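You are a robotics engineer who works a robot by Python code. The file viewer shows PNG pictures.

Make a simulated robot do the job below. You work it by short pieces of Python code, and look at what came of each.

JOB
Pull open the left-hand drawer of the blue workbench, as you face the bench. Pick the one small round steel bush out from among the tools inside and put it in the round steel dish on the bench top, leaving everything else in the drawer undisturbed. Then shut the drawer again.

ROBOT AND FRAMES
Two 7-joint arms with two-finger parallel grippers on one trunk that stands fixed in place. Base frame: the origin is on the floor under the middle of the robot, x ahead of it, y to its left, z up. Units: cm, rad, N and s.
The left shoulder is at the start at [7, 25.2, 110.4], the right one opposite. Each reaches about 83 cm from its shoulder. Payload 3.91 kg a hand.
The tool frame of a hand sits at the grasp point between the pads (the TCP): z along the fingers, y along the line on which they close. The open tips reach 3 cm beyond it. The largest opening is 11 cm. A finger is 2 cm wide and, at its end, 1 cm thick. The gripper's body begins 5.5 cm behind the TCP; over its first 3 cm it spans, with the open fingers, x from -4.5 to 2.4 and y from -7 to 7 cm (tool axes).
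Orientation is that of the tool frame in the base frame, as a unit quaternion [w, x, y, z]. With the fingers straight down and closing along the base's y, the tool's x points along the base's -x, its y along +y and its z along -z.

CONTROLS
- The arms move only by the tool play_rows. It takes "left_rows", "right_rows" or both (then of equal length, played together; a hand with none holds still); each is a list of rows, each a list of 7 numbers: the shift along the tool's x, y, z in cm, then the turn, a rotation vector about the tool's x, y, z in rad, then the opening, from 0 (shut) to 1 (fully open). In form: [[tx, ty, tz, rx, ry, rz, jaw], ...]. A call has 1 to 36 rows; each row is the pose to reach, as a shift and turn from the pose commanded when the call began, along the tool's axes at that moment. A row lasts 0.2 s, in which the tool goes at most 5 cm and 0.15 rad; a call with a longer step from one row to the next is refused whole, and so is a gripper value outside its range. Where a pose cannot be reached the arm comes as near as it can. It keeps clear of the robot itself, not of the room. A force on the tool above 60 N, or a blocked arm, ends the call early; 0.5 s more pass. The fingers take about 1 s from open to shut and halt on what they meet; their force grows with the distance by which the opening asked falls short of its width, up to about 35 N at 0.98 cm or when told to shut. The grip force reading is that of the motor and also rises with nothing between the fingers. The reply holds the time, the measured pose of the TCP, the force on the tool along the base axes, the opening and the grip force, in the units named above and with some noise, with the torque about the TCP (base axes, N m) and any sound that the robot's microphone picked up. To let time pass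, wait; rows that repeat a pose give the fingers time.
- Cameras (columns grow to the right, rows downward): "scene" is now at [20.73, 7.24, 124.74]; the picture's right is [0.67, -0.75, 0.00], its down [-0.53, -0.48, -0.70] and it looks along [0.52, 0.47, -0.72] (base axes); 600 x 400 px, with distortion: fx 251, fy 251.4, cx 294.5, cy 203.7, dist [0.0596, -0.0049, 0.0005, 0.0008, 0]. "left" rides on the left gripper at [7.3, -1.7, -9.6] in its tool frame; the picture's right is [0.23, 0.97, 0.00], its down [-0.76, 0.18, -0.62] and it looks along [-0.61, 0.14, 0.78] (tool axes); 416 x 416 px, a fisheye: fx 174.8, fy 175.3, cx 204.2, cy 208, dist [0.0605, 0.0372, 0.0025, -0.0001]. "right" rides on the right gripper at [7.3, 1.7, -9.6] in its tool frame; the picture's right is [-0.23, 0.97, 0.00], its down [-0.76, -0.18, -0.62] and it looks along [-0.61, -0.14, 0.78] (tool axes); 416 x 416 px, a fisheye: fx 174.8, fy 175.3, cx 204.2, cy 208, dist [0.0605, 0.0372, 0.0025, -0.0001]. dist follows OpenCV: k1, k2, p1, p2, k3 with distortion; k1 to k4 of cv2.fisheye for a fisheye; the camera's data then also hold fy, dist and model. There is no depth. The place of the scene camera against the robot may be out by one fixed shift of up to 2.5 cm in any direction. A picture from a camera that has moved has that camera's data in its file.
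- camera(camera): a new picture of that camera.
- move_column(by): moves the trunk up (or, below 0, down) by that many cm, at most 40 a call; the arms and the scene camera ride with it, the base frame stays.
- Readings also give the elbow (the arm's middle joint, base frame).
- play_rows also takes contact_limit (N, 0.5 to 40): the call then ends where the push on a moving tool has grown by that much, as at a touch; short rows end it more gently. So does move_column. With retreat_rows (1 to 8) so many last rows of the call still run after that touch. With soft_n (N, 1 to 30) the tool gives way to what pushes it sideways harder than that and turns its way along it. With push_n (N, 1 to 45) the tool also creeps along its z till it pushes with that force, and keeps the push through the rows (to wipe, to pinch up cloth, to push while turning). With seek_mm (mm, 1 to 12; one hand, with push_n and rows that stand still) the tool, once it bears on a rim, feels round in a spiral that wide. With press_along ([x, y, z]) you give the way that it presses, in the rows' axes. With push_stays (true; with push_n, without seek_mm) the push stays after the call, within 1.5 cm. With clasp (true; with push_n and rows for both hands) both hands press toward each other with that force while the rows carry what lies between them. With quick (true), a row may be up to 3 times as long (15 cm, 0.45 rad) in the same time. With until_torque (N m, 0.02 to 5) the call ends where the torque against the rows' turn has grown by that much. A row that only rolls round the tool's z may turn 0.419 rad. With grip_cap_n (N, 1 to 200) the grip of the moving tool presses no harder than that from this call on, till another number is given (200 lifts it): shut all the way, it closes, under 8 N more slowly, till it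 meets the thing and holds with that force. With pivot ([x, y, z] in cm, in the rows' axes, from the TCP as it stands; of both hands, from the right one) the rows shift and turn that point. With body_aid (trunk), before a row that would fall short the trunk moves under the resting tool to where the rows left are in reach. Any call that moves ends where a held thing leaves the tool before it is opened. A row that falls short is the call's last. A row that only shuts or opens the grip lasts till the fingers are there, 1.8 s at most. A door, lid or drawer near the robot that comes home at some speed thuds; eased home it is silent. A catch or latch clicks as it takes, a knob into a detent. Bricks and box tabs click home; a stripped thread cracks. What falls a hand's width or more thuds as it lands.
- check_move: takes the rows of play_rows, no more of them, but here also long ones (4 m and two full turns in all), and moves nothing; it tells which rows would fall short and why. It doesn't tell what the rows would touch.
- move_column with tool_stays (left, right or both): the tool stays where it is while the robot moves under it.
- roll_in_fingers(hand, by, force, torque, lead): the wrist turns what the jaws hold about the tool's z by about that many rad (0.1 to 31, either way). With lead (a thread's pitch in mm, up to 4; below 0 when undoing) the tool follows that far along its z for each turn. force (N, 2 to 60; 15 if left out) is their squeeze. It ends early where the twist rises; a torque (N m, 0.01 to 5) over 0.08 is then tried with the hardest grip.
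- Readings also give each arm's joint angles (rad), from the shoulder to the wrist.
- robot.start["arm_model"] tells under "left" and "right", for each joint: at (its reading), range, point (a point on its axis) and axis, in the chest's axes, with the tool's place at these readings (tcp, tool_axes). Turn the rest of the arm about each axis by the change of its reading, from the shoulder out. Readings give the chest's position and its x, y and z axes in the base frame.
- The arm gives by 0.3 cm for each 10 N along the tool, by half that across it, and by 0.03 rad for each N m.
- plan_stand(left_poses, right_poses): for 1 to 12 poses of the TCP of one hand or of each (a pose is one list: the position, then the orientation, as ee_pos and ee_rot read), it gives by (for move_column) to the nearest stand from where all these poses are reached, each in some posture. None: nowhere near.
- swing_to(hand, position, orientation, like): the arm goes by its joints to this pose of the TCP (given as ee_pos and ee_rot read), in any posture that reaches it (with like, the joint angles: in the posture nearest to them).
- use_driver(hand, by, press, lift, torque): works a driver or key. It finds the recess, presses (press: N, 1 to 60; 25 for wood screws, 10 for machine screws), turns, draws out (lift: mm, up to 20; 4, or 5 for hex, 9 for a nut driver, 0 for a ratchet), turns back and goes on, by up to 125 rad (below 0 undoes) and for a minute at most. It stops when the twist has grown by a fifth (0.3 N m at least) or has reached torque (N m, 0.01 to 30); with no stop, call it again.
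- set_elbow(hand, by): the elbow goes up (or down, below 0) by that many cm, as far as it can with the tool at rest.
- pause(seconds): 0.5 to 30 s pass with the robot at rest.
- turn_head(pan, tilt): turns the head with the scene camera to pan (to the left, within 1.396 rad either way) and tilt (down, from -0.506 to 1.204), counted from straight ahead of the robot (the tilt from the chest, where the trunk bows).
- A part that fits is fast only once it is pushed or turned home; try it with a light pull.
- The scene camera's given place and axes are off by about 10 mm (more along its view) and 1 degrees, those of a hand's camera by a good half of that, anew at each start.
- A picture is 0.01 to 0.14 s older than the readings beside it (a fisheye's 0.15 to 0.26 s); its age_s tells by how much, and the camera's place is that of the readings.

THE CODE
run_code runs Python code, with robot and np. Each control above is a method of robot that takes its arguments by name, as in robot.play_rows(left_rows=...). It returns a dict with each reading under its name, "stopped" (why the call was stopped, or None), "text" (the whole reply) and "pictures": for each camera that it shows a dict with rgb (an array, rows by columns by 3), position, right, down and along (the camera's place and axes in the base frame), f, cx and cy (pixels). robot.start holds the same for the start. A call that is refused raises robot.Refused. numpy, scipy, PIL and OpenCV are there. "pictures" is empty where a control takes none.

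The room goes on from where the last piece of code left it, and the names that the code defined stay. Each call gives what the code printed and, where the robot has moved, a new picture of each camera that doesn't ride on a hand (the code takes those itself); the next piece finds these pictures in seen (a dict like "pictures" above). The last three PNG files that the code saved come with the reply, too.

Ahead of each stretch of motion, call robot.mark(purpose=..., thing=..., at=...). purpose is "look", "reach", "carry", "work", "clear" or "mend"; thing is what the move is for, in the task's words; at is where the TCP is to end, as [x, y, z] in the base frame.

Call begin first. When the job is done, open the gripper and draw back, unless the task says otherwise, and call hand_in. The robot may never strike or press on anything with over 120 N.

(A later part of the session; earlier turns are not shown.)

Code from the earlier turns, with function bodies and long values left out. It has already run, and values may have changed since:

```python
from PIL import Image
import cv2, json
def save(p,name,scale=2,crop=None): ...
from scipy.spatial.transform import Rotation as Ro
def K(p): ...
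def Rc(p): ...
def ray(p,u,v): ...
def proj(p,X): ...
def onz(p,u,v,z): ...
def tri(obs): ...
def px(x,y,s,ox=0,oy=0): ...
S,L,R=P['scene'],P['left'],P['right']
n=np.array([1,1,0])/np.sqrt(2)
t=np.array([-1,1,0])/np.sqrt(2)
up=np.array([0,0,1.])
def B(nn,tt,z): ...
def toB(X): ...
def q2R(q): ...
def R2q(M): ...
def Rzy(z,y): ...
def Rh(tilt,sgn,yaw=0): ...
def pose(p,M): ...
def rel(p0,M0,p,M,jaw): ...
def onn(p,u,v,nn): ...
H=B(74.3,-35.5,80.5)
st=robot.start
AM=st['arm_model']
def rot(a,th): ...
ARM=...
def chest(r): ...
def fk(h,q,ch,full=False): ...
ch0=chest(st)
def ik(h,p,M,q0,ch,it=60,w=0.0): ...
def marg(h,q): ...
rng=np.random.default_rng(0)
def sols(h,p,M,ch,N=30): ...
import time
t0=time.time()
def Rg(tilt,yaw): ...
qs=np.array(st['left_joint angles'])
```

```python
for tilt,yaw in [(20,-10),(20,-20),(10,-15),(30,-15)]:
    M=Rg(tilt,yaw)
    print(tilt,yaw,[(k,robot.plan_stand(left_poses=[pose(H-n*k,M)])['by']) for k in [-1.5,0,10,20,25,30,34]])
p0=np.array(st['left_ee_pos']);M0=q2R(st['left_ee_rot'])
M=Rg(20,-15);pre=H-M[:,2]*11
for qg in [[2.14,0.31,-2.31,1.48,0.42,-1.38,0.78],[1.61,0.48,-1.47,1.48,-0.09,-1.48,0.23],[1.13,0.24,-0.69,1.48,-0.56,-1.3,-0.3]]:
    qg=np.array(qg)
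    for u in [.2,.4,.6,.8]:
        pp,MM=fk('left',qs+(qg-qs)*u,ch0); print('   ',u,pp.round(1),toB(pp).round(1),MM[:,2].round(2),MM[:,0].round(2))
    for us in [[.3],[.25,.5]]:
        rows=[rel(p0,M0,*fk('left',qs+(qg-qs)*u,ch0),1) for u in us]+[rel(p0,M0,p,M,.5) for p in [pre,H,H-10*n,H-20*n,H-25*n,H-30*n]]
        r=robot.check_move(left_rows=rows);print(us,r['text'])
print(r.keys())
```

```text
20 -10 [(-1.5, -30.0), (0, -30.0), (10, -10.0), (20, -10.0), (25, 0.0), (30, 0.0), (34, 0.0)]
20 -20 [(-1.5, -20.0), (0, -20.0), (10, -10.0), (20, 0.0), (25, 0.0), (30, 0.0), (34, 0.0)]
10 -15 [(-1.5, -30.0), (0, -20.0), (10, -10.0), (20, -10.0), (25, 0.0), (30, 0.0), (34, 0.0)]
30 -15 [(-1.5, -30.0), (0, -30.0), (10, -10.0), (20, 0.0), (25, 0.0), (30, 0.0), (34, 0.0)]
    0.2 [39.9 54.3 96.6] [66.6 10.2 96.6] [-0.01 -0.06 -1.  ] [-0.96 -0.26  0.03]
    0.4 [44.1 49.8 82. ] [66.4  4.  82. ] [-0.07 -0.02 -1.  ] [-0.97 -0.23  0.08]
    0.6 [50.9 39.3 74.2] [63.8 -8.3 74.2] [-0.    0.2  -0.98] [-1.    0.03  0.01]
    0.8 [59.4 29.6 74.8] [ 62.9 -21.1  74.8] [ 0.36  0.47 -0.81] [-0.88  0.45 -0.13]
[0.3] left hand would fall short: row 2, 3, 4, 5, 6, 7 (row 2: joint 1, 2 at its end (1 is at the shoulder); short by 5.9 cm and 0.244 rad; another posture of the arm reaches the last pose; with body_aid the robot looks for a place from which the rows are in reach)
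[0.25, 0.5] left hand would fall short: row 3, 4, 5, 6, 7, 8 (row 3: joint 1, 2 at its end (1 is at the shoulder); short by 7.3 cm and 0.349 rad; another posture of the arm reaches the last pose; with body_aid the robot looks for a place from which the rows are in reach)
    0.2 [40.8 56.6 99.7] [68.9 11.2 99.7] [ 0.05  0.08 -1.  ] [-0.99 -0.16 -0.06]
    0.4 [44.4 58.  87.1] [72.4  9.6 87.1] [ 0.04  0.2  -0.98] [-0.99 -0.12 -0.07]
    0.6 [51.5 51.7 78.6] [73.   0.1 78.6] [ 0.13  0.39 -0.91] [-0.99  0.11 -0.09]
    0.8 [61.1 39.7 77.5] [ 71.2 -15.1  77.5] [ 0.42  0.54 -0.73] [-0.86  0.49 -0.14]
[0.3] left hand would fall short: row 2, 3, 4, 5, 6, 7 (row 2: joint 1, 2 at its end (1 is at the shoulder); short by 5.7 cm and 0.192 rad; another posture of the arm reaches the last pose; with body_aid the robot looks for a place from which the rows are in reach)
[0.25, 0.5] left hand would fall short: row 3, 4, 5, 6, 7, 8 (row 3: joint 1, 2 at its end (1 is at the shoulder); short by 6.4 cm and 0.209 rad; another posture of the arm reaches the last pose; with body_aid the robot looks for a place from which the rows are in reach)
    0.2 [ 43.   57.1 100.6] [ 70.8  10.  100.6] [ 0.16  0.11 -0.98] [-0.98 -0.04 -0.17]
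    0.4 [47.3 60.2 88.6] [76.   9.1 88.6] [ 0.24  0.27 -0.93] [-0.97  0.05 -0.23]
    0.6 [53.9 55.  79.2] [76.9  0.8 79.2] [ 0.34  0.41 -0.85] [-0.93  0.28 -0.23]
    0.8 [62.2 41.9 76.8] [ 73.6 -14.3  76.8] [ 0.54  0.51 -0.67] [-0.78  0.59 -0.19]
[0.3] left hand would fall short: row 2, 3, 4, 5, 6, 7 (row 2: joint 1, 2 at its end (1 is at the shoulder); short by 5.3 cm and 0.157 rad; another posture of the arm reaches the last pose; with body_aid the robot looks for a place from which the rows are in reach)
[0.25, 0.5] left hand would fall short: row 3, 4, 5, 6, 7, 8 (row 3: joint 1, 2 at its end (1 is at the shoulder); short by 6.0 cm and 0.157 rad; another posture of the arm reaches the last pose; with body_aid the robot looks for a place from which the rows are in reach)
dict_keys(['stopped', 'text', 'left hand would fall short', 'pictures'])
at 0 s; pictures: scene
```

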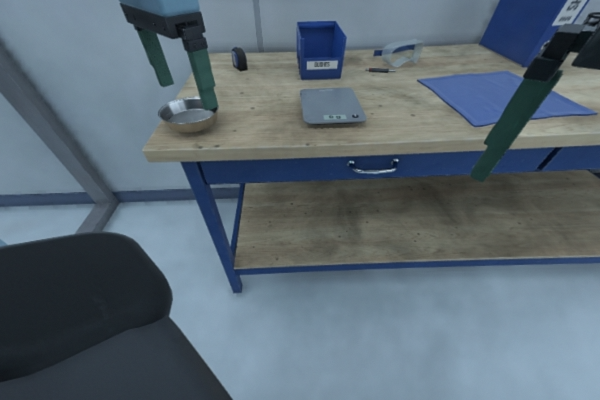

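```python
HP=np.array([[0,6.5,3],[0,-6.5,3],[-4.5,7,-5.5],[-4.5,-7,-5.5],[2.4,7,-5.5],[2.4,-7,-5.5],[9.5,-1.7,-8],[0,0,3]])
def swinfo(q0,q1,ch):
    path=[fk('left',q0+(q1-q0)*u,ch,True) for u in np.linspace(0,1,31)]
    T=np.array([p[0] for p in path]);d=T[-1]-T[0];u=np.clip((T-T[0])@d/(d@d),0,1)
    dev=np.linalg.norm(T-T[0]-u[:,None]*d,axis=1).max()
    tips=np.array([[toB(p[0]+p[1]@h) for h in HP] for p in path]).reshape(-1,3)
    clr=np.hypot(np.maximum(74.3-tips[:,0],0),np.maximum(tips[:,2]-90,0)).min()
    return dict(dev=round(dev,1),sink=round(min(T[0,2],T[-1,2])-T[:,2].min(),1),clr=round(clr,1),len=round(np.linalg.norm(np.diff(T,axis=0),axis=1).sum(),1))
for tilt,yaw,pb in [(20,-15,(52,-29,88)),(30,-15,(52,-25,88)),(40,-15,(52,-20,90)),(45,-15,(55,-20,90)),(35,-15,(55,-28,87)),(50,-15,(50,-15,94)),(60,-10,(55,-12,98)),(40,-15,(58,-25,90))]:
    M=Rg(tilt,yaw);p=B(*pb)
    print(tilt,yaw,pb,p)
    s=sorted([q for q in sols('left',p,M,ch0,80) if q[5]<0 and q[1]<1.57 and marg('left',q)>.1],key=lambda q:q[2])
    for q in s[::max(1,len(s)//5)]:
        print('  ',q.round(2),round(marg('left',q),2),fk('left',q,ch0,True)[2][3].round(0),swinfo(qs,q,ch0))
```

```text
2.32  0.19 -2.38  1.91  0.63 -1.69  1.02] 0.19 [ 40.  29. 116.] {'dev': np.float64(19.2), 'sink': np.float64(8.4), 'clr': np.float64(4.8), 'len': np.float64(66.8)}
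   [ 2.17  0.31 -2.18  1.91  0.46 -1.8   0.84] 0.21 [ 40.  33. 111.] {'dev': np.float64(20.7), 'sink': np.float64(8.1), 'clr': np.float64(4.0), 'len': np.float64(66.7)}
   [ 1.95  0.42 -1.93  1.91  0.24 -1.89  0.6 ] 0.12 [ 38.  36. 105.] {'dev': np.float64(22.3), 'sink': np.float64(7.8), 'clr': np.float64(2.7), 'len': np.float64(68.6)}
   [ 1.41  0.44 -1.29  1.91 -0.28 -1.88  0.04] 0.13 [32. 37. 91.] {'dev': np.float64(25.2), 'sink': np.float64(8.3), 'clr': np.float64(0.5), 'len': np.float64(73.5)}
   [ 1.39  0.44 -1.27  1.91 -0.3  -1.87  0.02] 0.14 [32. 37. 91.] {'dev': np.float64(25.3), 'sink': np.float64(8.4), 'clr': np.float64(0.3), 'len': np.float64(73.6)}
   [ 1.17  0.34 -1.01  1.91 -0.51 -1.78 -0.2 ] 0.23 [28. 34. 86.] {'dev': np.float64(26.3), 'sink': np.float64(9.3), 'clr': np.float64(0.0), 'len': np.float64(75.1)}
   [ 0.74 -0.17 -0.42  1.91 -0.97 -1.28 -0.73] 0.24 [17. 18. 79.] {'dev': np.float64(27.9), 'sink': np.float64(12.8), 'clr': np.float64(0.0), 'len': np.float64(77.9)}
30 -15 (52, -25, 88) [54.447 19.092 88.   ]
   [ 2.39  0.33 -2.37  2.07  0.67 -1.59  1.04] 0.2 [ 38.  34. 118.] {'dev': np.float64(16.5), 'sink': np.float64(5.8), 'clr': np.float64(6.0), 'len': np.float64(60.0)}
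   [ 2.01  0.56 -1.91  2.07  0.39 -1.82  0.66] 0.19 [ 37.  40. 107.] {'dev': np.float64(19.3), 'sink': np.float64(5.4), 'clr': np.float64(4.6), 'len': np.float64(60.9)}
   [ 1.33  0.54 -1.16  2.07 -0.12 -1.9   0.02] 0.11 [30. 40. 91.] {'dev': np.float64(22.2), 'sink': np.float64(6.3), 'clr': np.float64(1.8), 'len': np.float64(65.5)}
   [ 1.    0.33 -0.77  2.07 -0.44 -1.79 -0.37] 0.22 [24. 34. 83.] {'dev': np.float64(23.5), 'sink': np.float64(8.1), 'clr': np.float64(0.0), 'len': np.float64(67.5)}
   [ 0.76 -0.02 -0.44  2.07 -0.71 -1.54 -0.75] 0.38 [18. 23. 79.] {'dev': np.float64(24.3), 'sink': np.float64(10.3), 'clr': np.float64(0.0), 'len': np.float64(69.2)}
40 -15 (52, -20, 90) [50.912 22.627 90.   ]
   [ 2.43  0.6  -2.26  2.26  0.7  -1.54  0.92] 0.25 [ 35.  42. 118.] {'dev': np.float64(14.4), 'sink': np.float64(3.9), 'clr': np.float64(7.9), 'len': np.float64(50.8)}
   [ 2.25  0.7  -2.07  2.26  0.63 -1.65  0.78] 0.25 [ 34.  45. 114.] {'dev': np.float64(15.3), 'sink': np.float64(3.7), 'clr': np.float64(7.7), 'len': np.float64(50.9)}
   [ 1.6   0.76 -1.34  2.26  0.32 -1.89  0.31] 0.11 [31. 46. 99.] {'dev': np.float64(17.6), 'sink': np.float64(3.9), 'clr': np.float64(5.1), 'len': np.float64(54.0)}
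   [ 1.59  0.76 -1.32  2.26  0.32 -1.9   0.3 ] 0.11 [30. 46. 99.] {'dev': np.float64(17.6), 'sink': np.float64(3.9), 'clr': np.float64(5.0), 'len': np.float64(54.0)}
   [ 0.86  0.22 -0.46  2.26 -0.36 -1.88 -0.64] 0.13 [21. 31. 81.] {'dev': np.float64(20.1), 'sink': np.float64(7.3), 'clr': np.float64(1.5), 'len': np.float64(58.1)}
   [ 0.78  0.03 -0.34  2.26 -0.5  -1.79 -0.84] 0.22 [19. 25. 79.] {'dev': np.float64(20.4), 'sink': np.float64(8.2), 'clr': np.float64(1.0), 'len': np.float64(58.8)}
   [ 0.77 -0.01 -0.32  2.26 -0.53 -1.76 -0.88] 0.24 [18. 24. 79.] {'dev': np.float64(20.4), 'sink': np.float64(8.3), 'clr': np.float64(0.9), 'len': np.float64(59.0)}
   [ 0.73 -0.16 -0.23  2.26 -0.61 -1.67 -1.03] 0.24 [17. 19. 79.] {'dev': np.float64(20.4), 'sink': np.float64(8.8), 'clr': np.float64(0.6), 'len': np.float64(59.3)}
45 -15 (55, -20, 90) [53.033 24.749 90.   ]
   [ 2.41  0.72 -2.21  2.19  0.73 -1.42  0.77] 0.32 [ 33.  45. 117.] {'dev': np.float64(14.1), 'sink': np.float64(3.2), 'clr': np.float64(7.3), 'len': np.float64(49.1)}
   [ 1.95  0.85 -1.67  2.19  0.58 -1.65  0.48] 0.32 [ 31.  48. 107.] {'dev': np.float64(15.7), 'sink': np.float64(2.9), 'clr': np.float64(5.4), 'len': np.float64(50.4)}
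   [ 1.47  0.79 -1.11  2.19  0.38 -1.81  0.16] 0.19 [29. 47. 97.] {'dev': np.float64(16.7), 'sink': np.float64(3.2), 'clr': np.float64(3.7), 'len': np.float64(51.9)}
   [ 1.17  0.62 -0.75  2.19  0.16 -1.89 -0.15] 0.11 [26. 43. 89.] {'dev': np.float64(17.5), 'sink': np.float64(4.1), 'clr': np.float64(2.6), 'len': np.float64(53.0)}
   [ 0.93  0.28 -0.4   2.19 -0.18 -1.89 -0.6 ] 0.12 [23. 33. 82.] {'dev': np.float64(18.5), 'sink': np.float64(5.7), 'clr': np.float64(1.1), 'len': np.float64(54.6)}
   [ 0.81 -0.26 -0.06  2.19 -0.56 -1.67 -1.16] 0.14 [19. 17. 81.] {'dev': np.float64(18.5), 'sink': np.float64(6.6), 'clr': np.float64(0.0), 'len': np.float64(55.3)}
35 -15 (55, -28, 87) [58.69  19.092 87.   ]
   [ 2.2   0.47 -2.12  1.92  0.59 -1.54  0.77] 0.44 [ 38.  38. 112.] {'dev': np.float64(18.2), 'sink': np.float64(5.4), 'clr': np.float64(3.5), 'len': np.float64(61.7)}
   [ 2.14  0.51 -2.04  1.92  0.55 -1.58  0.71] 0.43 [ 38.  39. 111.] {'dev': np.float64(18.6), 'sink': np.float64(5.3), 'clr': np.float64(3.3), 'len': np.float64(62.0)}
   [ 2.05  0.54 -1.93  1.92  0.49 -1.62  0.63] 0.38 [ 37.  40. 108.] {'dev': np.float64(19.1), 'sink': np.float64(5.2), 'clr': np.float64(3.0), 'len': np.float64(62.6)}
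   [ 1.93  0.57 -1.78  1.92  0.41 -1.67  0.53] 0.33 [ 36.  41. 105.] {'dev': np.float64(19.8), 'sink': np.float64(5.1), 'clr': np.float64(2.5), 'len': np.float64(63.5)}
   [ 1.71  0.58 -1.52  1.92  0.26 -1.74  0.34] 0.27 [ 35.  41. 100.] {'dev': np.float64(20.8), 'sink': np.float64(5.2), 'clr': np.float64(2.0), 'len': np.float64(65.0)}
   [ 1.63  0.58 -1.42  1.92  0.2  -1.76  0.27] 0.25 [34. 41. 98.] {'dev': np.float64(21.2), 'sink': np.float64(5.3), 'clr': np.float64(1.7), 'len': np.float64(65.6)}
   [ 0.8  -0.26 -0.21  1.92 -0.74 -1.38 -0.93] 0.14 [19. 16. 81.] {'dev': np.float64(24.1), 'sink': np.float64(9.5), 'clr': np.float64(0.0), 'len': np.float64(70.4)}
   [ 0.8  -0.28 -0.2   1.92 -0.74 -1.37 -0.94] 0.13 [19. 16. 81.] {'dev': np.float64(24.1), 'sink': np.float64(9.5), 'clr': np.float64(0.0), 'len': np.float64(70.3)}
50 -15 (50, -15, 94) [45.962 24.749 94.   ]
60 -10 (55, -12, 98) [47.376 30.406 98.   ]
   [ 2.78  1.01 -2.23  2.31  1.24 -1.36  0.45] 0.19 [ 23.  52. 122.] {'dev': np.float64(9.7), 'sink': np.float64(2.7), 'clr': np.float64(9.6), 'len': np.float64(35.1)}
   [ 2.57  1.07 -1.98  2.31  1.2  -1.48  0.4 ] 0.21 [ 24.  53. 118.] {'dev': np.float64(10.0), 'sink': np.float64(2.4), 'clr': np.float64(9.4), 'len': np.float64(34.3)}
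   [ 2.47  1.09 -1.87  2.31  1.18 -1.53  0.39] 0.21 [ 24.  53. 116.] {'dev': np.float64(10.1), 'sink': np.float64(2.4), 'clr': np.float64(9.3), 'len': np.float64(34.2)}
   [ 1.78  1.06 -1.08  2.31  1.04 -1.84  0.23] 0.17 [ 25.  53. 106.] {'dev': np.float64(10.6), 'sink': np.float64(2.1), 'clr': np.float64(8.8), 'len': np.float64(34.4)}
   [ 1.7   1.04 -0.99  2.31  1.01 -1.88  0.2 ] 0.13 [ 25.  53. 105.] {'dev': np.float64(10.7), 'sink': np.float64(2.2), 'clr': np.float64(8.7), 'len': np.float64(34.4)}
40 -15 (58, -25, 90) [58.69  23.335 90.   ]
   [ 2.29  0.64 -2.1   1.99  0.67 -1.44  0.66] 0.47 [ 35.  43. 115.] {'dev': np.float64(16.4), 'sink': np.float64(4.8), 'clr': np.float64(4.6), 'len': np.float64(55.4)}
   [ 1.59  0.7  -1.23  1.99  0.31 -1.73  0.14] 0.28 [32. 44. 98.] {'dev': np.float64(18.8), 'sink': np.float64(4.5), 'clr': np.float64(1.4), 'len': np.float64(58.3)}
   [ 1.4   0.62 -1.    1.99  0.18 -1.77 -0.03] 0.24 [30. 43. 94.] {'dev': np.float64(19.3), 'sink': np.float64(4.9), 'clr': np.float64(0.4), 'len': np.float64(59.1)}
   [ 1.19  0.46 -0.71  1.99 -0.03 -1.79 -0.29] 0.22 [28. 38. 88.] {'dev': np.float64(20.1), 'sink': np.float64(5.7), 'clr': np.float64(0.0), 'len': np.float64(60.1)}
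   [ 1.05  0.27 -0.49  1.99 -0.22 -1.76 -0.55] 0.25 [26. 33. 84.] {'dev': np.float64(20.6), 'sink': np.float64(6.6), 'clr': np.float64(0.0), 'len': np.float64(61.0)}
   [ 0.94  0.   -0.26  1.99 -0.44 -1.66 -0.84] 0.35 [24. 25. 81.] {'dev': np.float64(20.9), 'sink': np.float64(7.4), 'clr': np.float64(0.0), 'len': np.float64(61.6)}
   [ 0.91 -0.17 -0.14  1.99 -0.56 -1.57 -1.  ] 0.24 [22. 19. 81.] {'dev': np.float64(20.9), 'sink': np.float64(7.6), 'clr': np.float64(0.0), 'len': np.float64(61.5)}
at 0 s; pictures: none, as the robot has not moved
```

```python
M=Rg(47,-15);p=B(55.5,-18,92)
q,e=ik('left',p,M,[2.15,0.85,-1.85,2.2,0.7,-1.55,0.58],ch0)
info=swinfo(qs,q,ch0);print(q,e,info)
def show(r,h='left'):
    print(r['stopped'],'| pos',r[h+'_ee_pos'],'B',toB(r[h+'_ee_pos']).round(2),'F',r[h+'_contact_force'],'T',r[h+'_wrist_torque'],'open',r[h+'_opening'],'grip',r[h+'_finger_force'],'\n q',r[h+'_joint angles'],'elbow',r[h+'_elbow'],'chest',r['chest position'],'clock',r['clock'],[ (k,r[k]) for k in r if 'sound' in k or 'short' in k])
if info['clr']>6:
    robot.mark(purpose='reach',thing='handle of the left-hand drawer',at=[float(x) for x in H])
    r=robot.swing_to(hand='left',position=[float(x) for x in p],orientation=R2q(M),like=[float(x) for x in q]);show(r);print(r['text'])
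    cur=dict(p=p,M=M,jaw=1.0)
    M2=Rg(20,-15)
    print(robot.check_move(left_rows=[rel(p,M,x,M2,.5) for x in [H-M2[:,2]*10,H,H-10*n,H-20*n,H-25*n,H-30*n,H-34*n]])['text'])
    L1=robot.camera(camera='left')['pictures']['left'];save(L1,'a.png',2)
```

```text
[ 2.18   0.911 -1.853  2.248  0.714 -1.554  0.535] 6.7599320803343e-06 {'dev': np.float64(14.1), 'sink': np.float64(2.8), 'clr': np.float64(6.3), 'len': np.float64(46.0)}
None | pos [51.94, 26.6, 92.04] B [ 55.54 -17.92  92.04] F [-0.2, 0.3, -0.1] T [-0.01, 0.02, 0.0] open 11.0 grip 0.0 
 q [2.119, 0.92, -1.78, 2.244, 0.7, -1.58, 0.501] elbow [29.77, 50.04, 110.4] chest [5.38, -0.02, 111.38] clock 4.5 []
clock: 4.5
left_ee_pos: [51.94, 26.6, 92.04]
left_ee_rot: [0.251, 0.398, 0.833, 0.29]
left_contact_force: [-0.2, 0.3, -0.1]
left_wrist_torque: [-0.01, 0.02, 0.0]
left_opening: 11.0
left_finger_force: 0.0
left_joint angles: [2.119, 0.92, -1.78, 2.244, 0.7, -1.58, 0.501]
left_elbow: [29.77, 50.04, 110.4]
right_ee_pos: [43.04, 1.91, 113.92]
right_ee_rot: [0.0, -0.001, 1.0, -0.001]
right_contact_force: [-0.2, 0.3, 0.9]
right_wrist_torque: [-0.01, -0.01, 0.01]
right_opening: 10.97
right_finger_force: 0.0
right_joint angles: [2.405, 0.127, -1.262, 1.527, -1.251, 1.916, -1.635]
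right_elbow: [38.44, -26.56, 121.71]
trunk travel left (down, up): [-36.8, 14.6]
chest position: [5.38, -0.02, 111.38]
chest axes: [[0.8703, 0.0, -0.4924], [0.0, 1.0, 0.0], [0.4924, 0.0, 0.8703]]
head pan, tilt: [0.73, 0.798]
every row is in reach
at 5 s; pictures: scene, a.png
```

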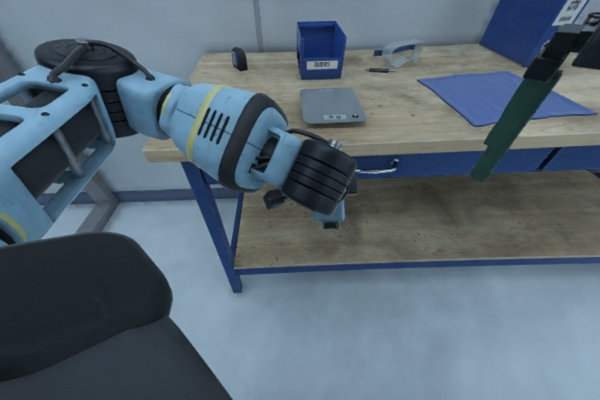

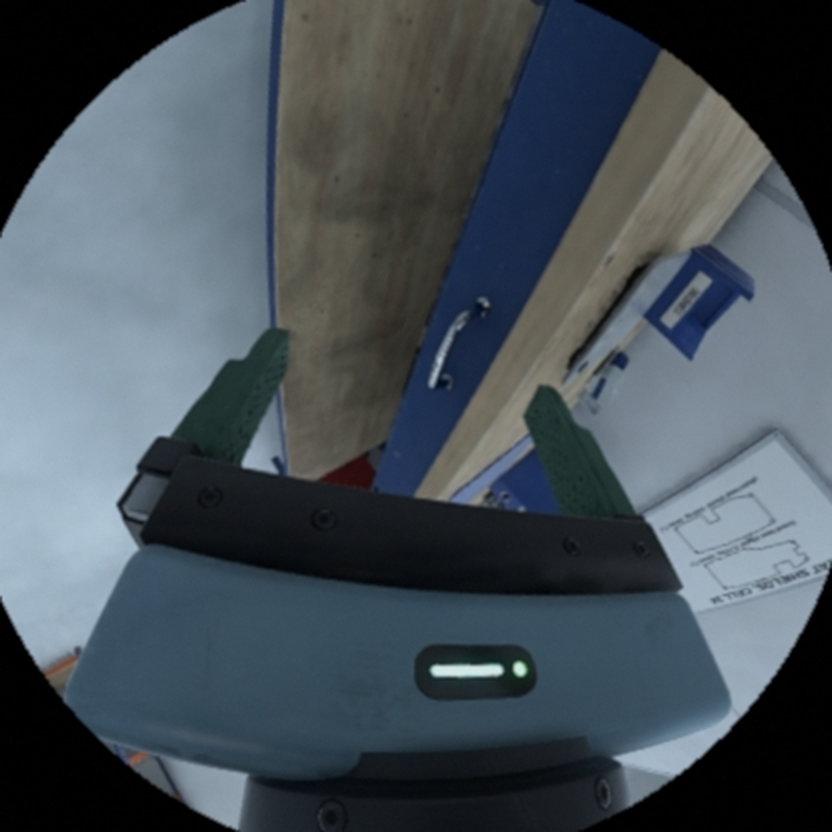

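```python
def shot(c,N=4):
    ps=[robot.camera(camera=c)['pictures'][c] for _ in range(N)]
    p=dict(ps[-1]);p['rgb']=np.mean([x['rgb'] for x in ps],axis=0).round().astype(np.uint8);return p
L1=shot('left')
save(L1,'a.png',10,(195,130,275,210))
print('left mount',tri([(S,*px(250,225,8,320,135)),(R,*px(400,255,8,270,170)),(L1,*px(483,306,2))]))
print('right mount',tri([(S,*px(603,212,8,320,135)),(L1,*px(446,381,2))]))
print('knot3',tri([(S,*px(770,361,2.5)),(L,*px(327,454,2)),(R,*px(731,364,2)),(L1,*px(609,258,2))]))
```

```text
left mount (array([76.23, 35.26, 80.19]), [0.37, 0.33, 0.32])
right mount (array([87.  , 26.28, 79.35]), [0.03, 0.03])
knot3 (array([63.51, 41.8 , 90.  ]), [0.56, 0.35, 0.55, 0.25])
at 5 s; pictures: a.png
```

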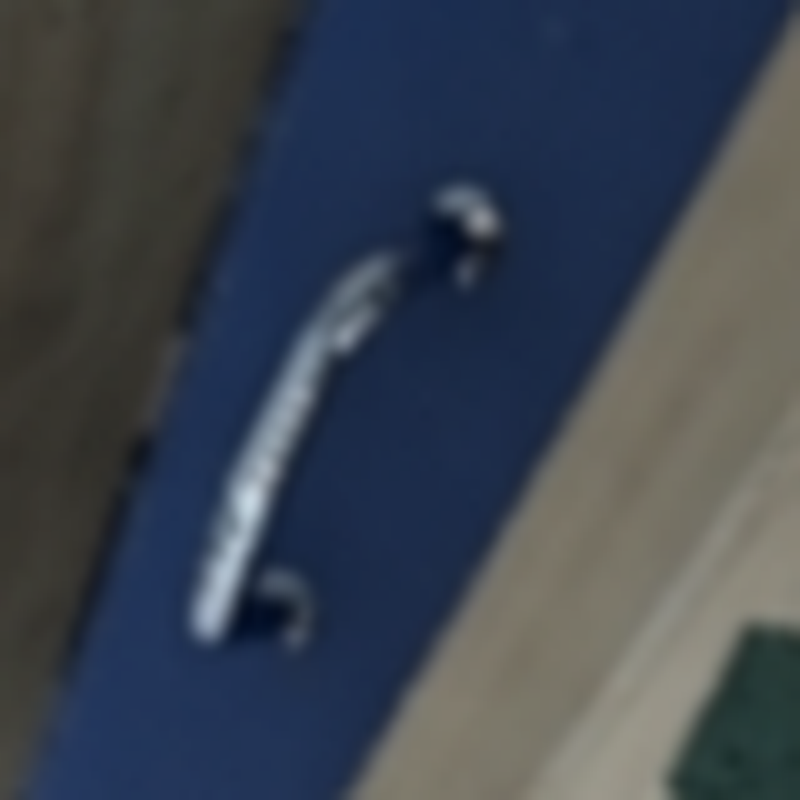

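```python
from scipy.interpolate import CubicSpline
from math import comb
def mkrows(ctrl,speed=14,wspeed=.5,jaw=None,jawspan=(0,1),minrows=3):
    # Bezier through control poses (list of (p,M)), eased
    p0,M0=cur['p'],cur['M']
    C=np.array([np.zeros(6)]+[rel(p0,M0,p,M,0)[:6] for p,M in ctrl]);d=len(C)-1
    u=np.linspace(0,1,400);X=sum(comb(d,i)*((1-u)**(d-i)*u**i)[:,None]*C[i] for i in range(d+1))
    D=np.diff(X,axis=0);dt=np.maximum(np.linalg.norm(D[:,:3],axis=1)/speed,np.linalg.norm(D[:,3:],axis=1)/wspeed)+1e-9
    s=np.r_[0,np.cumsum(dt)];N=min(36,max(minrows,int(np.ceil(s[-1]/.2))+3))
    k=np.arange(N)+.5;v=np.minimum(1,np.minimum(k,N-k)/3.);c=np.cumsum(v)/v.sum()
    j0=cur['jaw'];j1=j0 if jaw is None else jaw
    rows=[]
    for ci in c:
        f=np.clip((ci-jawspan[0])/(jawspan[1]-jawspan[0]),0,1)
        rows.append([float(np.interp(ci*s[-1],s,X[:,i])) for i in range(6)]+[float(j0+(j1-j0)*f)])
    return rows
def go(ctrl,speed=14,wspeed=.5,jaw=None,jawspan=(0,1),check=True,**kw):
    rows=mkrows(ctrl,speed,wspeed,jaw,jawspan)
    if check:
        c=robot.check_move(left_rows=rows)['text']
        if 'every row' not in c: print('NOT MOVED',c);return None
    r=robot.play_rows(left_rows=rows,**kw);show(r)
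    cur['jaw']=rows[-1][6]
    if r['stopped'] or 'soft_n' in kw or 'push_n' in kw: cur['p']=np.array(r['left_ee_pos']);cur['M']=q2R(r['left_ee_rot'])
    else: cur['p']=np.array(ctrl[-1][0],float);cur['M']=ctrl[-1][1]
    return r
H=B(75,-35.8,79.9);MG=Rg(20,-15)
robot.mark(purpose='reach',thing='handle of the left-hand drawer',at=[float(x) for x in H])
r=go([(H-MG[:,2]*14,Rg(25,-15)),(H-MG[:,2]*7.5,MG)],jaw=.4)
L2=shot('left');save(L2,'a.png',2);save(L2,'b.png',7,(150,90,290,240))
```

```text
None | pos [72.17, 24.19, 82.36] B [ 68.14 -33.93  82.36] F [-0.2, -0.2, -0.3] T [0.03, -0.01, 0.02] open 4.54 grip 0.1 
 q [1.89, 0.4, -1.953, 1.285, 0.192, -1.304, 0.525] elbow [37.71, 35.35, 103.18] chest [5.37, -0.01, 111.44] clock 7.3 []
at 7 s; pictures: scene, a.png, b.png
```

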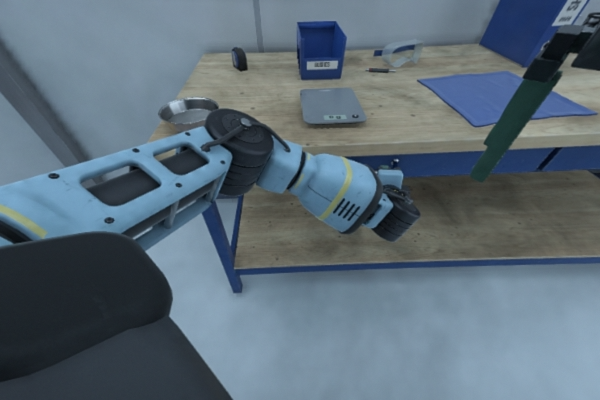

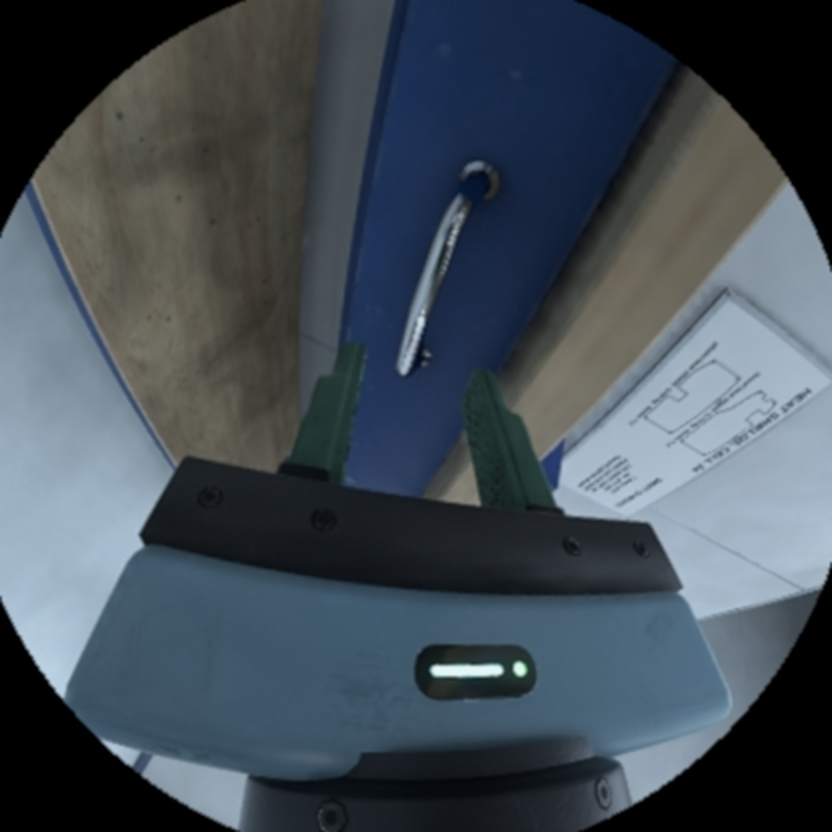

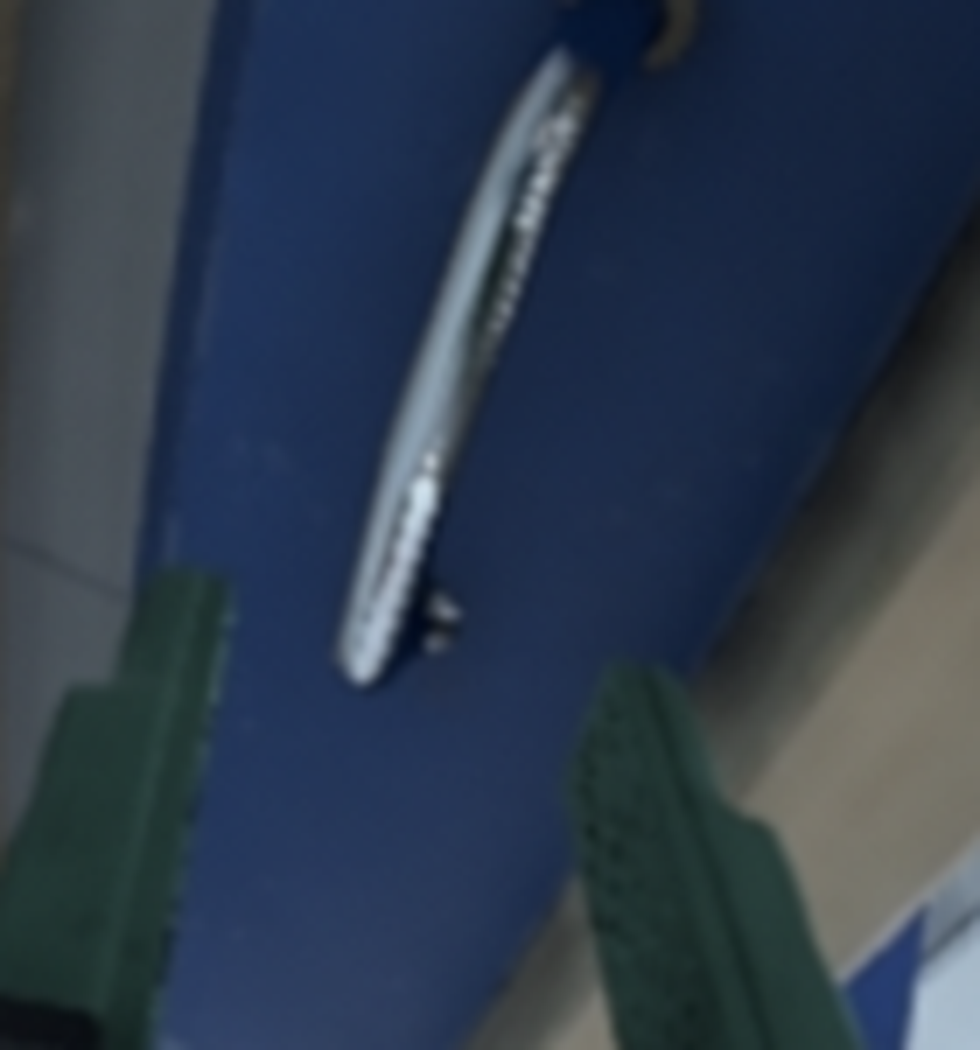

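```python
def tb(o): X,e=tri(o);return toB(X).round(2),e
print('left mount',tb([(L1,*px(466,230,10,195,130)),(L2,*px(479,181,2))]))
print('right mount',tb([(L1,*px(280,610,10,195,130)),(L2,*px(418,628,7,150,90))]))
print('spot',tb([(L1,*px(553,28,10,195,130)),(L2,*px(516,74,2))]))
for z in [79.5,80,80.5]:
    print(z)
    print(' L1',[toB(onz(L1,*px(x,y,10,195,130),z))[:2].round(1).tolist() for x,y in [(380,280),(320,350),(280,425),(247,500),(222,570),(210,625)]])
    print(' L2',[toB(onz(L2,*px(x,y,7,150,90),z))[:2].round(1).tolist() for x,y in [(570,80),(505,200),(463,320),(420,460),(385,580),(365,660)]])
    print(' S',[toB(onz(S,*px(x,y,8,320,135),z))[:2].round(1).tolist() for x,y in [(250,228),(305,287),(440,295),(590,275),(603,212)]])
def overlay(p,pts,name,scale,crop):
    im=np.array(Image.fromarray(p['rgb']).crop(crop).resize(((crop[2]-crop[0])*scale,(crop[3]-crop[1])*scale),Image.LANCZOS))
    for u,v in proj(p,pts): cv2.circle(im,(int(round((u-crop[0]+.5)*scale-.5)),int(round((v-crop[1]+.5)*scale-.5))),2,(255,0,0),-1)
    Image.fromarray(im).save(name)
def fingers(r):
    p=np.array(r['left_ee_pos']);M=q2R(r['left_ee_rot']);o=r['left_opening']/2
    return [p+M@np.array([sx,sy*(o+th),z]) for sx in(-1,1) for sy in(-1,1) for th,z in [(0,3),(1,3),(0,0),(0,-2)]]
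overlay(L2,fingers(r),'a.png',6,(130,150,300,270))
overlay(L,fingers(st),'b.png',4,(70,140,340,280))
```

```text
left mount (array([ 79.28, -28.91,  80.17]), [0.04, 0.04])
right mount (array([ 78.04, -40.76,  80.49]), [0.01, 0.01])
spot (array([ 79.31, -23.74,  80.11]), [0.09, 0.09])
79.5
 L1 [[77.8, -30.3], [76.5, -32.0], [76.2, -34.2], [76.1, -36.6], [76.2, -39.2], [76.7, -41.6]]
 L2 [[80.6, -30.7], [78.6, -32.2], [78.3, -34.3], [78.3, -37.3], [78.4, -40.3], [78.8, -43.0]]
 S [[79.7, -29.6], [76.1, -30.9], [75.4, -35.5], [76.2, -41.1], [79.9, -42.8]]
80
 L1 [[76.9, -29.7], [75.7, -31.3], [75.4, -33.4], [75.3, -35.8], [75.4, -38.3], [75.9, -40.6]]
 L2 [[78.0, -29.9], [76.3, -31.2], [76.0, -33.0], [76.0, -35.6], [76.1, -38.3], [76.4, -40.6]]
 S [[79.1, -29.4], [75.5, -30.6], [74.8, -35.2], [75.6, -40.8], [79.2, -42.4]]
80.5
 L1 [[76.1, -29.0], [74.9, -30.6], [74.6, -32.6], [74.5, -34.9], [74.6, -37.4], [75.1, -39.7]]
 L2 [[75.4, -29.1], [73.9, -30.2], [73.7, -31.8], [73.7, -33.9], [73.8, -36.2], [74.1, -38.2]]
 S [[78.4, -29.2], [74.9, -30.4], [74.2, -34.9], [74.9, -40.4], [78.5, -42.1]]
at 7 s; pictures: a.png, b.png
```

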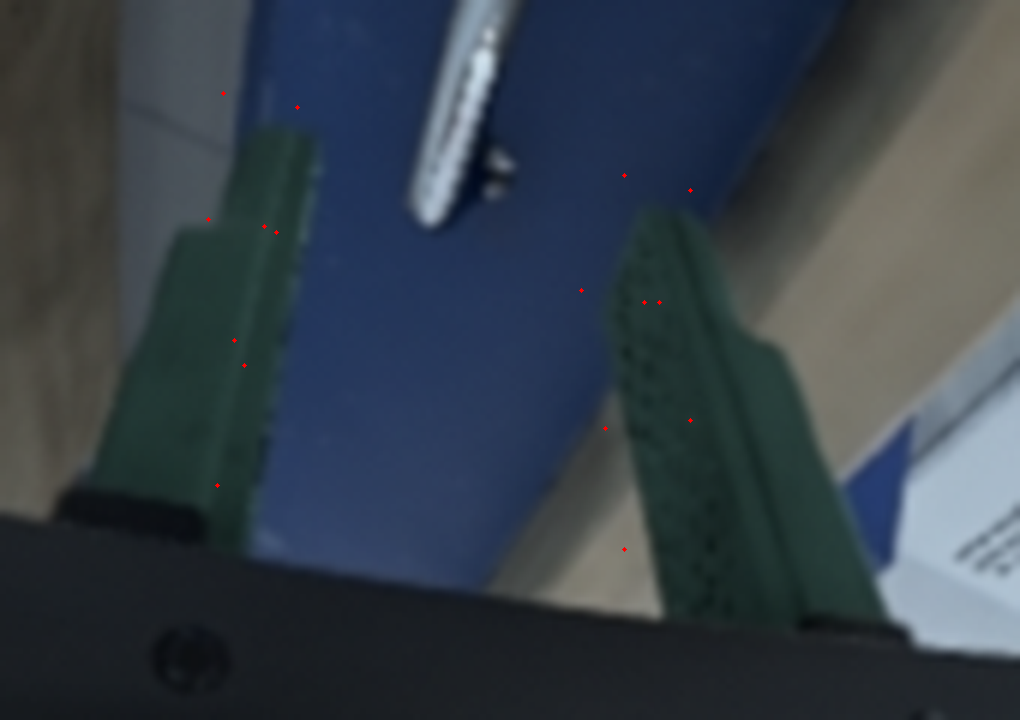

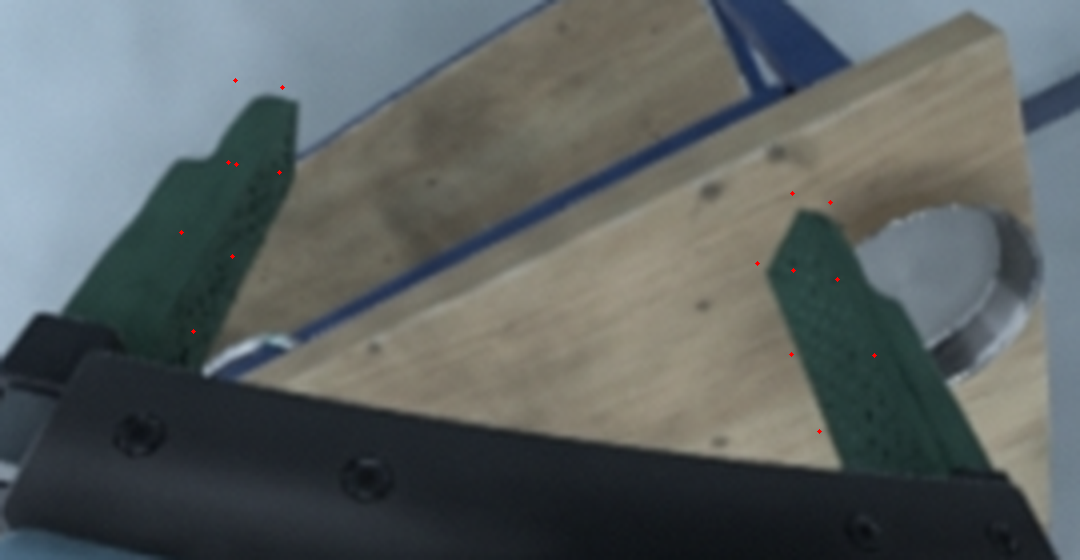

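```python
H=B(75,-35.2,79.9)
G=H-MG[:,2]*0.8
robot.mark(purpose='reach',thing='handle of the left-hand drawer',at=[float(x) for x in G])
r=go([(G,MG)],speed=6,jaw=.33,contact_limit=8)
if r and not r['stopped']:
    r=robot.play_rows(left_rows=[[0,0,0,0,0,0,0]]);cur['jaw']=0;show(r)
    L3=shot('left');save(L3,'a.png',2)
    print(robot.check_move(left_rows=[rel(cur['p'],cur['M'],G-k*n,MG,0) for k in range(2,38,2)])['text'])
```

```text
None | pos [77.32, 27.84, 80.16] B [ 74.36 -34.99  80.16] F [-0.1, 0.1, 0.7] T [0.02, 0.03, 0.0] open 3.61 grip 0.0 
 q [1.84, 0.312, -1.963, 0.93, 0.204, -1.047, 0.503] elbow [38.2, 32.76, 101.49] chest [5.38, -0.02, 111.41] clock 10.4 []
None | pos [77.43, 27.89, 80.29] B [ 74.47 -35.03  80.29] F [0.9, 1.3, -0.3] T [-0.05, -0.04, 0.05] open 1.14 grip 35.1 
 q [1.838, 0.311, -1.963, 0.923, 0.204, -1.044, 0.504] elbow [38.19, 32.93, 101.37] chest [5.38, -0.02, 111.41] clock 11.2 []
every row is in reach
at 11 s; pictures: scene, a.png
```

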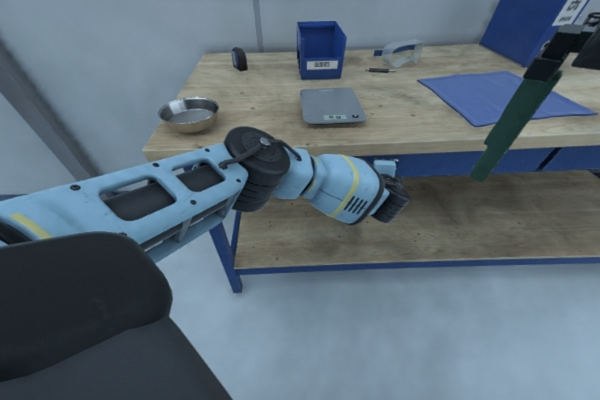

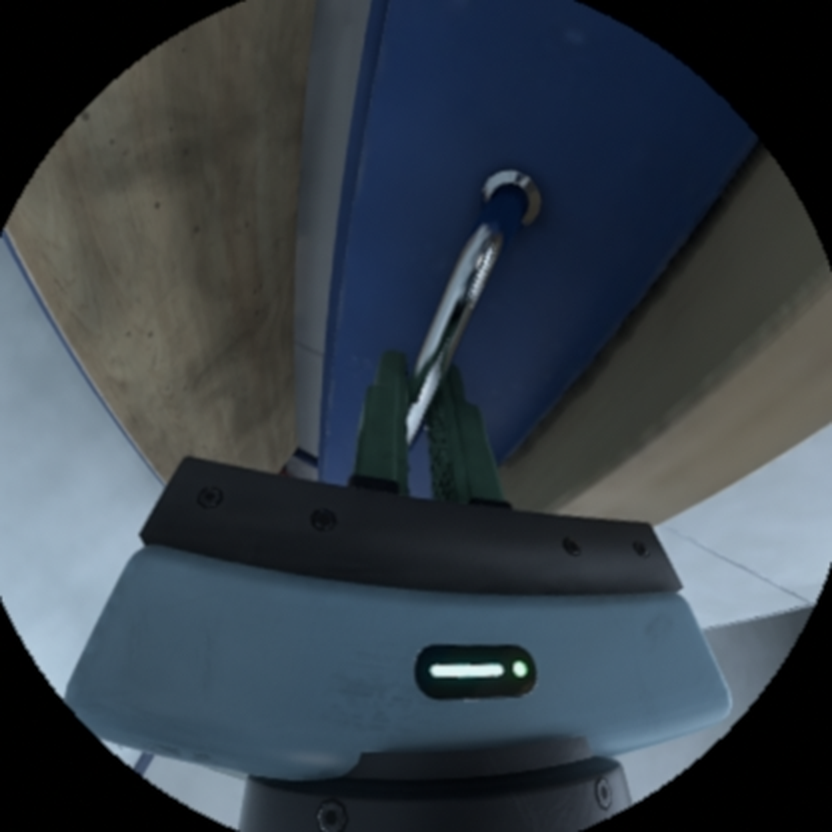

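```python
G_closed=np.array(r['left_ee_pos'])
robot.mark(purpose='work',thing='left-hand drawer',at=[float(x) for x in G-25*n])
r=go([(G-25*n,MG)],speed=6,soft_n=8)
print(r['text'][:300])
S4=shot('scene');R4=shot('right');L4=shot('left')
save(S4,'a.png',2.5);save(R4,'b.png',2.5);save(L4,'c.png',2)
```

```text
None | pos [59.82, 10.25, 80.12] B [ 49.55 -35.05  80.12] F [2.2, 3.9, -0.1] T [-0.05, -0.23, 0.02] open 1.14 grip 35.4 
 q [1.759, 0.204, -1.899, 1.545, 0.133, -1.789, 0.6] elbow [38.02, 29.02, 98.65] chest [5.4, 0.01, 111.41] clock 16.3 []
clock: 16.3
left_ee_pos: [59.82, 10.25, 80.12]
left_ee_rot: [0.318, 0.377, 0.722, 0.486]
left_contact_force: [2.2, 3.9, -0.1]
left_wrist_torque: [-0.05, -0.23, 0.02]
left_opening: 1.14
left_finger_force: 35.4
left_joint angles: [1.759, 0.204, -1.899, 1.545, 0.133, -1.789, 0.6]
left_elbow: [38.02, 29
at 16 s; pictures: scene, a.png, b.png, c.png
```

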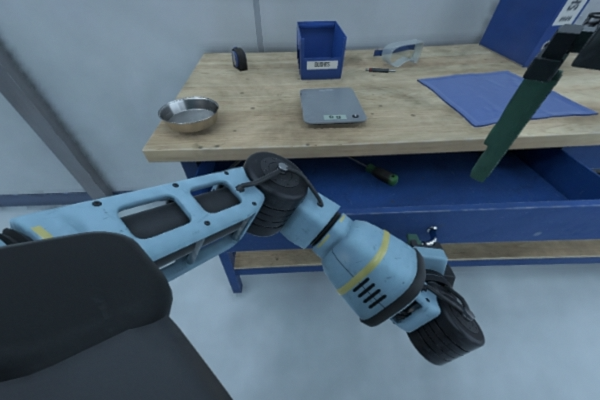

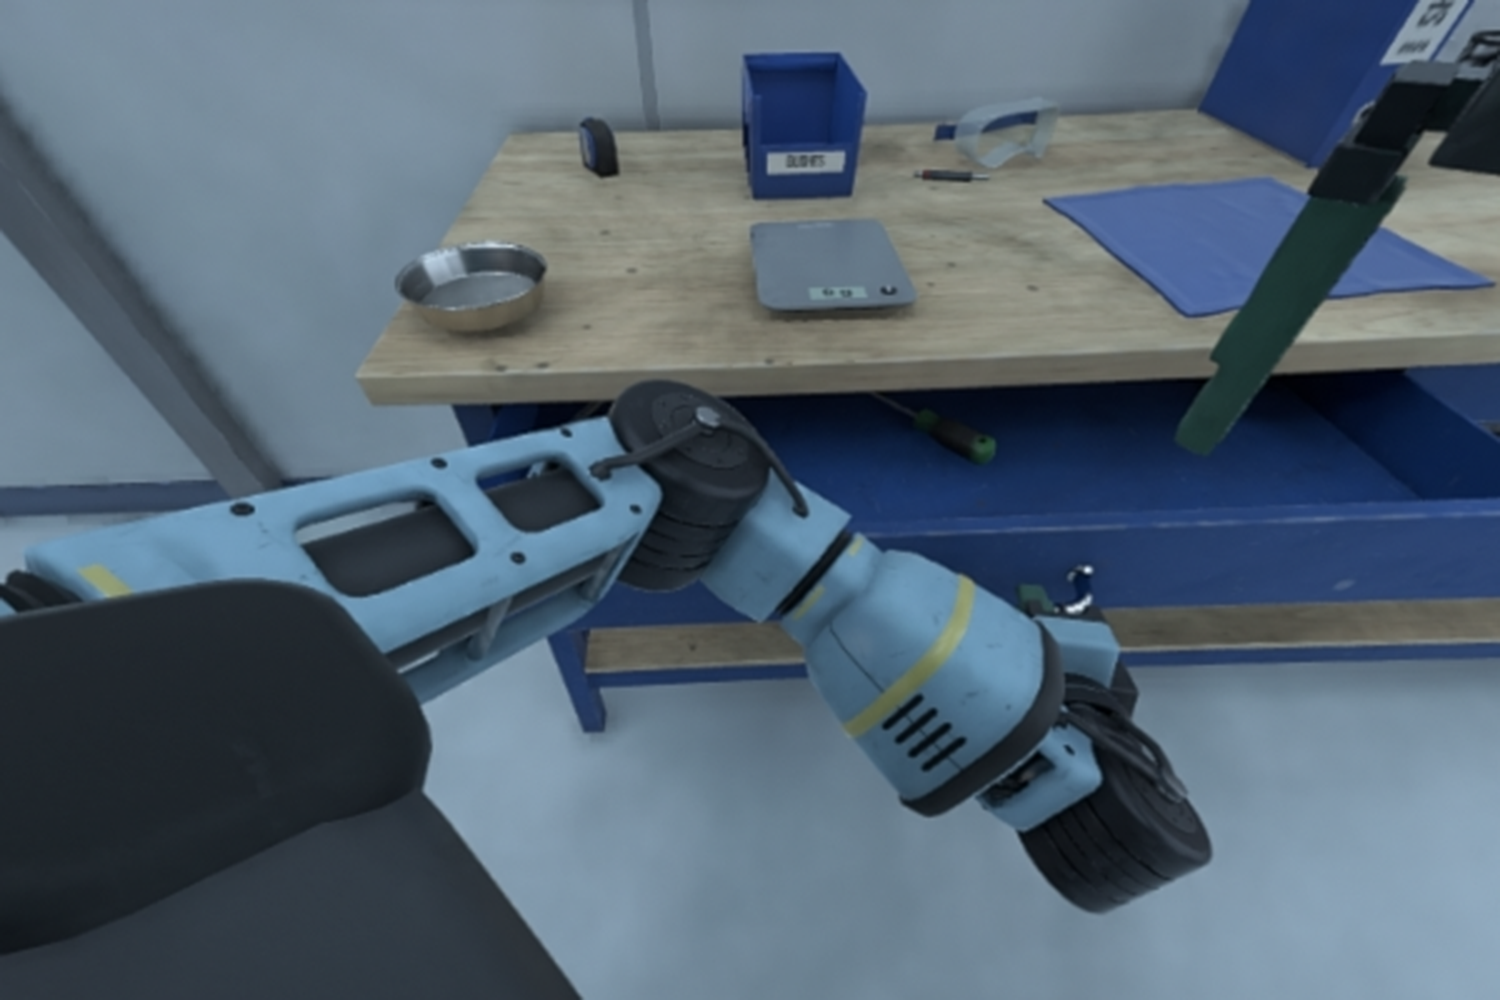

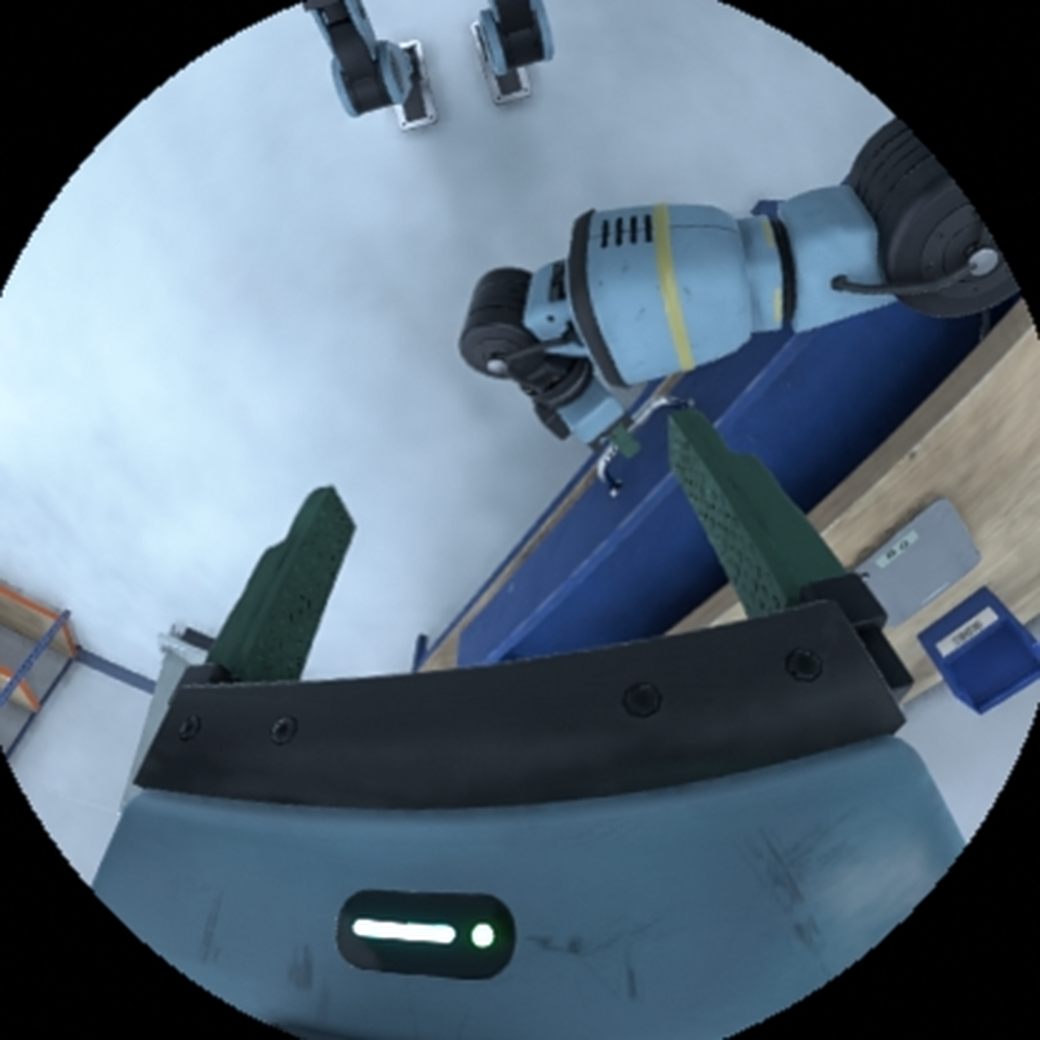

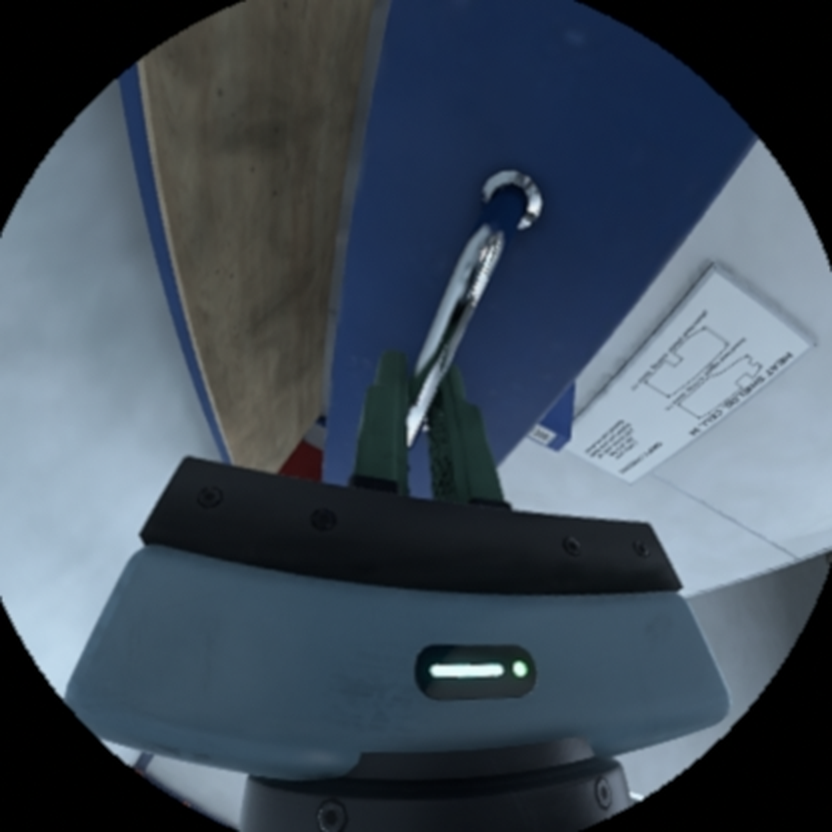

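```python
print(robot.check_move(left_rows=[rel(cur['p'],cur['M'],cur['p']-k*n,cur['M'],0) for k in range(1,22,1)])['text'])
for nm,xy in [('sd end',(985,450)),('sd shaft',(875,395)),('spanner',(545,468)),('spanner2',(595,405))]:
    print(nm,toB(onz(S4,*px(*xy,2.5),77)))
print('front top',toB(onn(S4,*px(1100,522,2.5),54.3)),'front bottom',toB(onn(S4,*px(1200,607,2.5),54.3)))
for z in [75,76,77]: print('floor right edge',toB(onz(S4,*px(1420,497,2.5),z)),toB(onz(S4,*px(1300,398,2.5),z)))
def gam(p,g=.6): q=dict(p);q['rgb']=(255*(p['rgb']/255.)**g).astype(np.uint8);return q
save(gam(S4),'a.png',6,(170,140,420,230));save(gam(R4),'b.png',8,(290,100,416,230))
```

```text
every row is in reach
sd end [ 74.401 -41.336  77.   ]
sd shaft [ 85.907 -30.959  77.   ]
spanner [74.11   9.209 77.   ]
spanner2 [85.758  4.789 77.   ]
front top [ 54.3   -41.464  86.221] front bottom [ 54.3   -56.272  73.388]
floor right edge [ 66.204 -85.001  75.   ] [ 84.181 -84.83   75.   ]
floor right edge [ 65.272 -83.484  76.   ] [ 82.887 -83.316  76.   ]
floor right edge [ 64.34  -81.967  77.   ] [ 81.594 -81.803  77.   ]
at 16 s; pictures: scene, a.png, b.png
```

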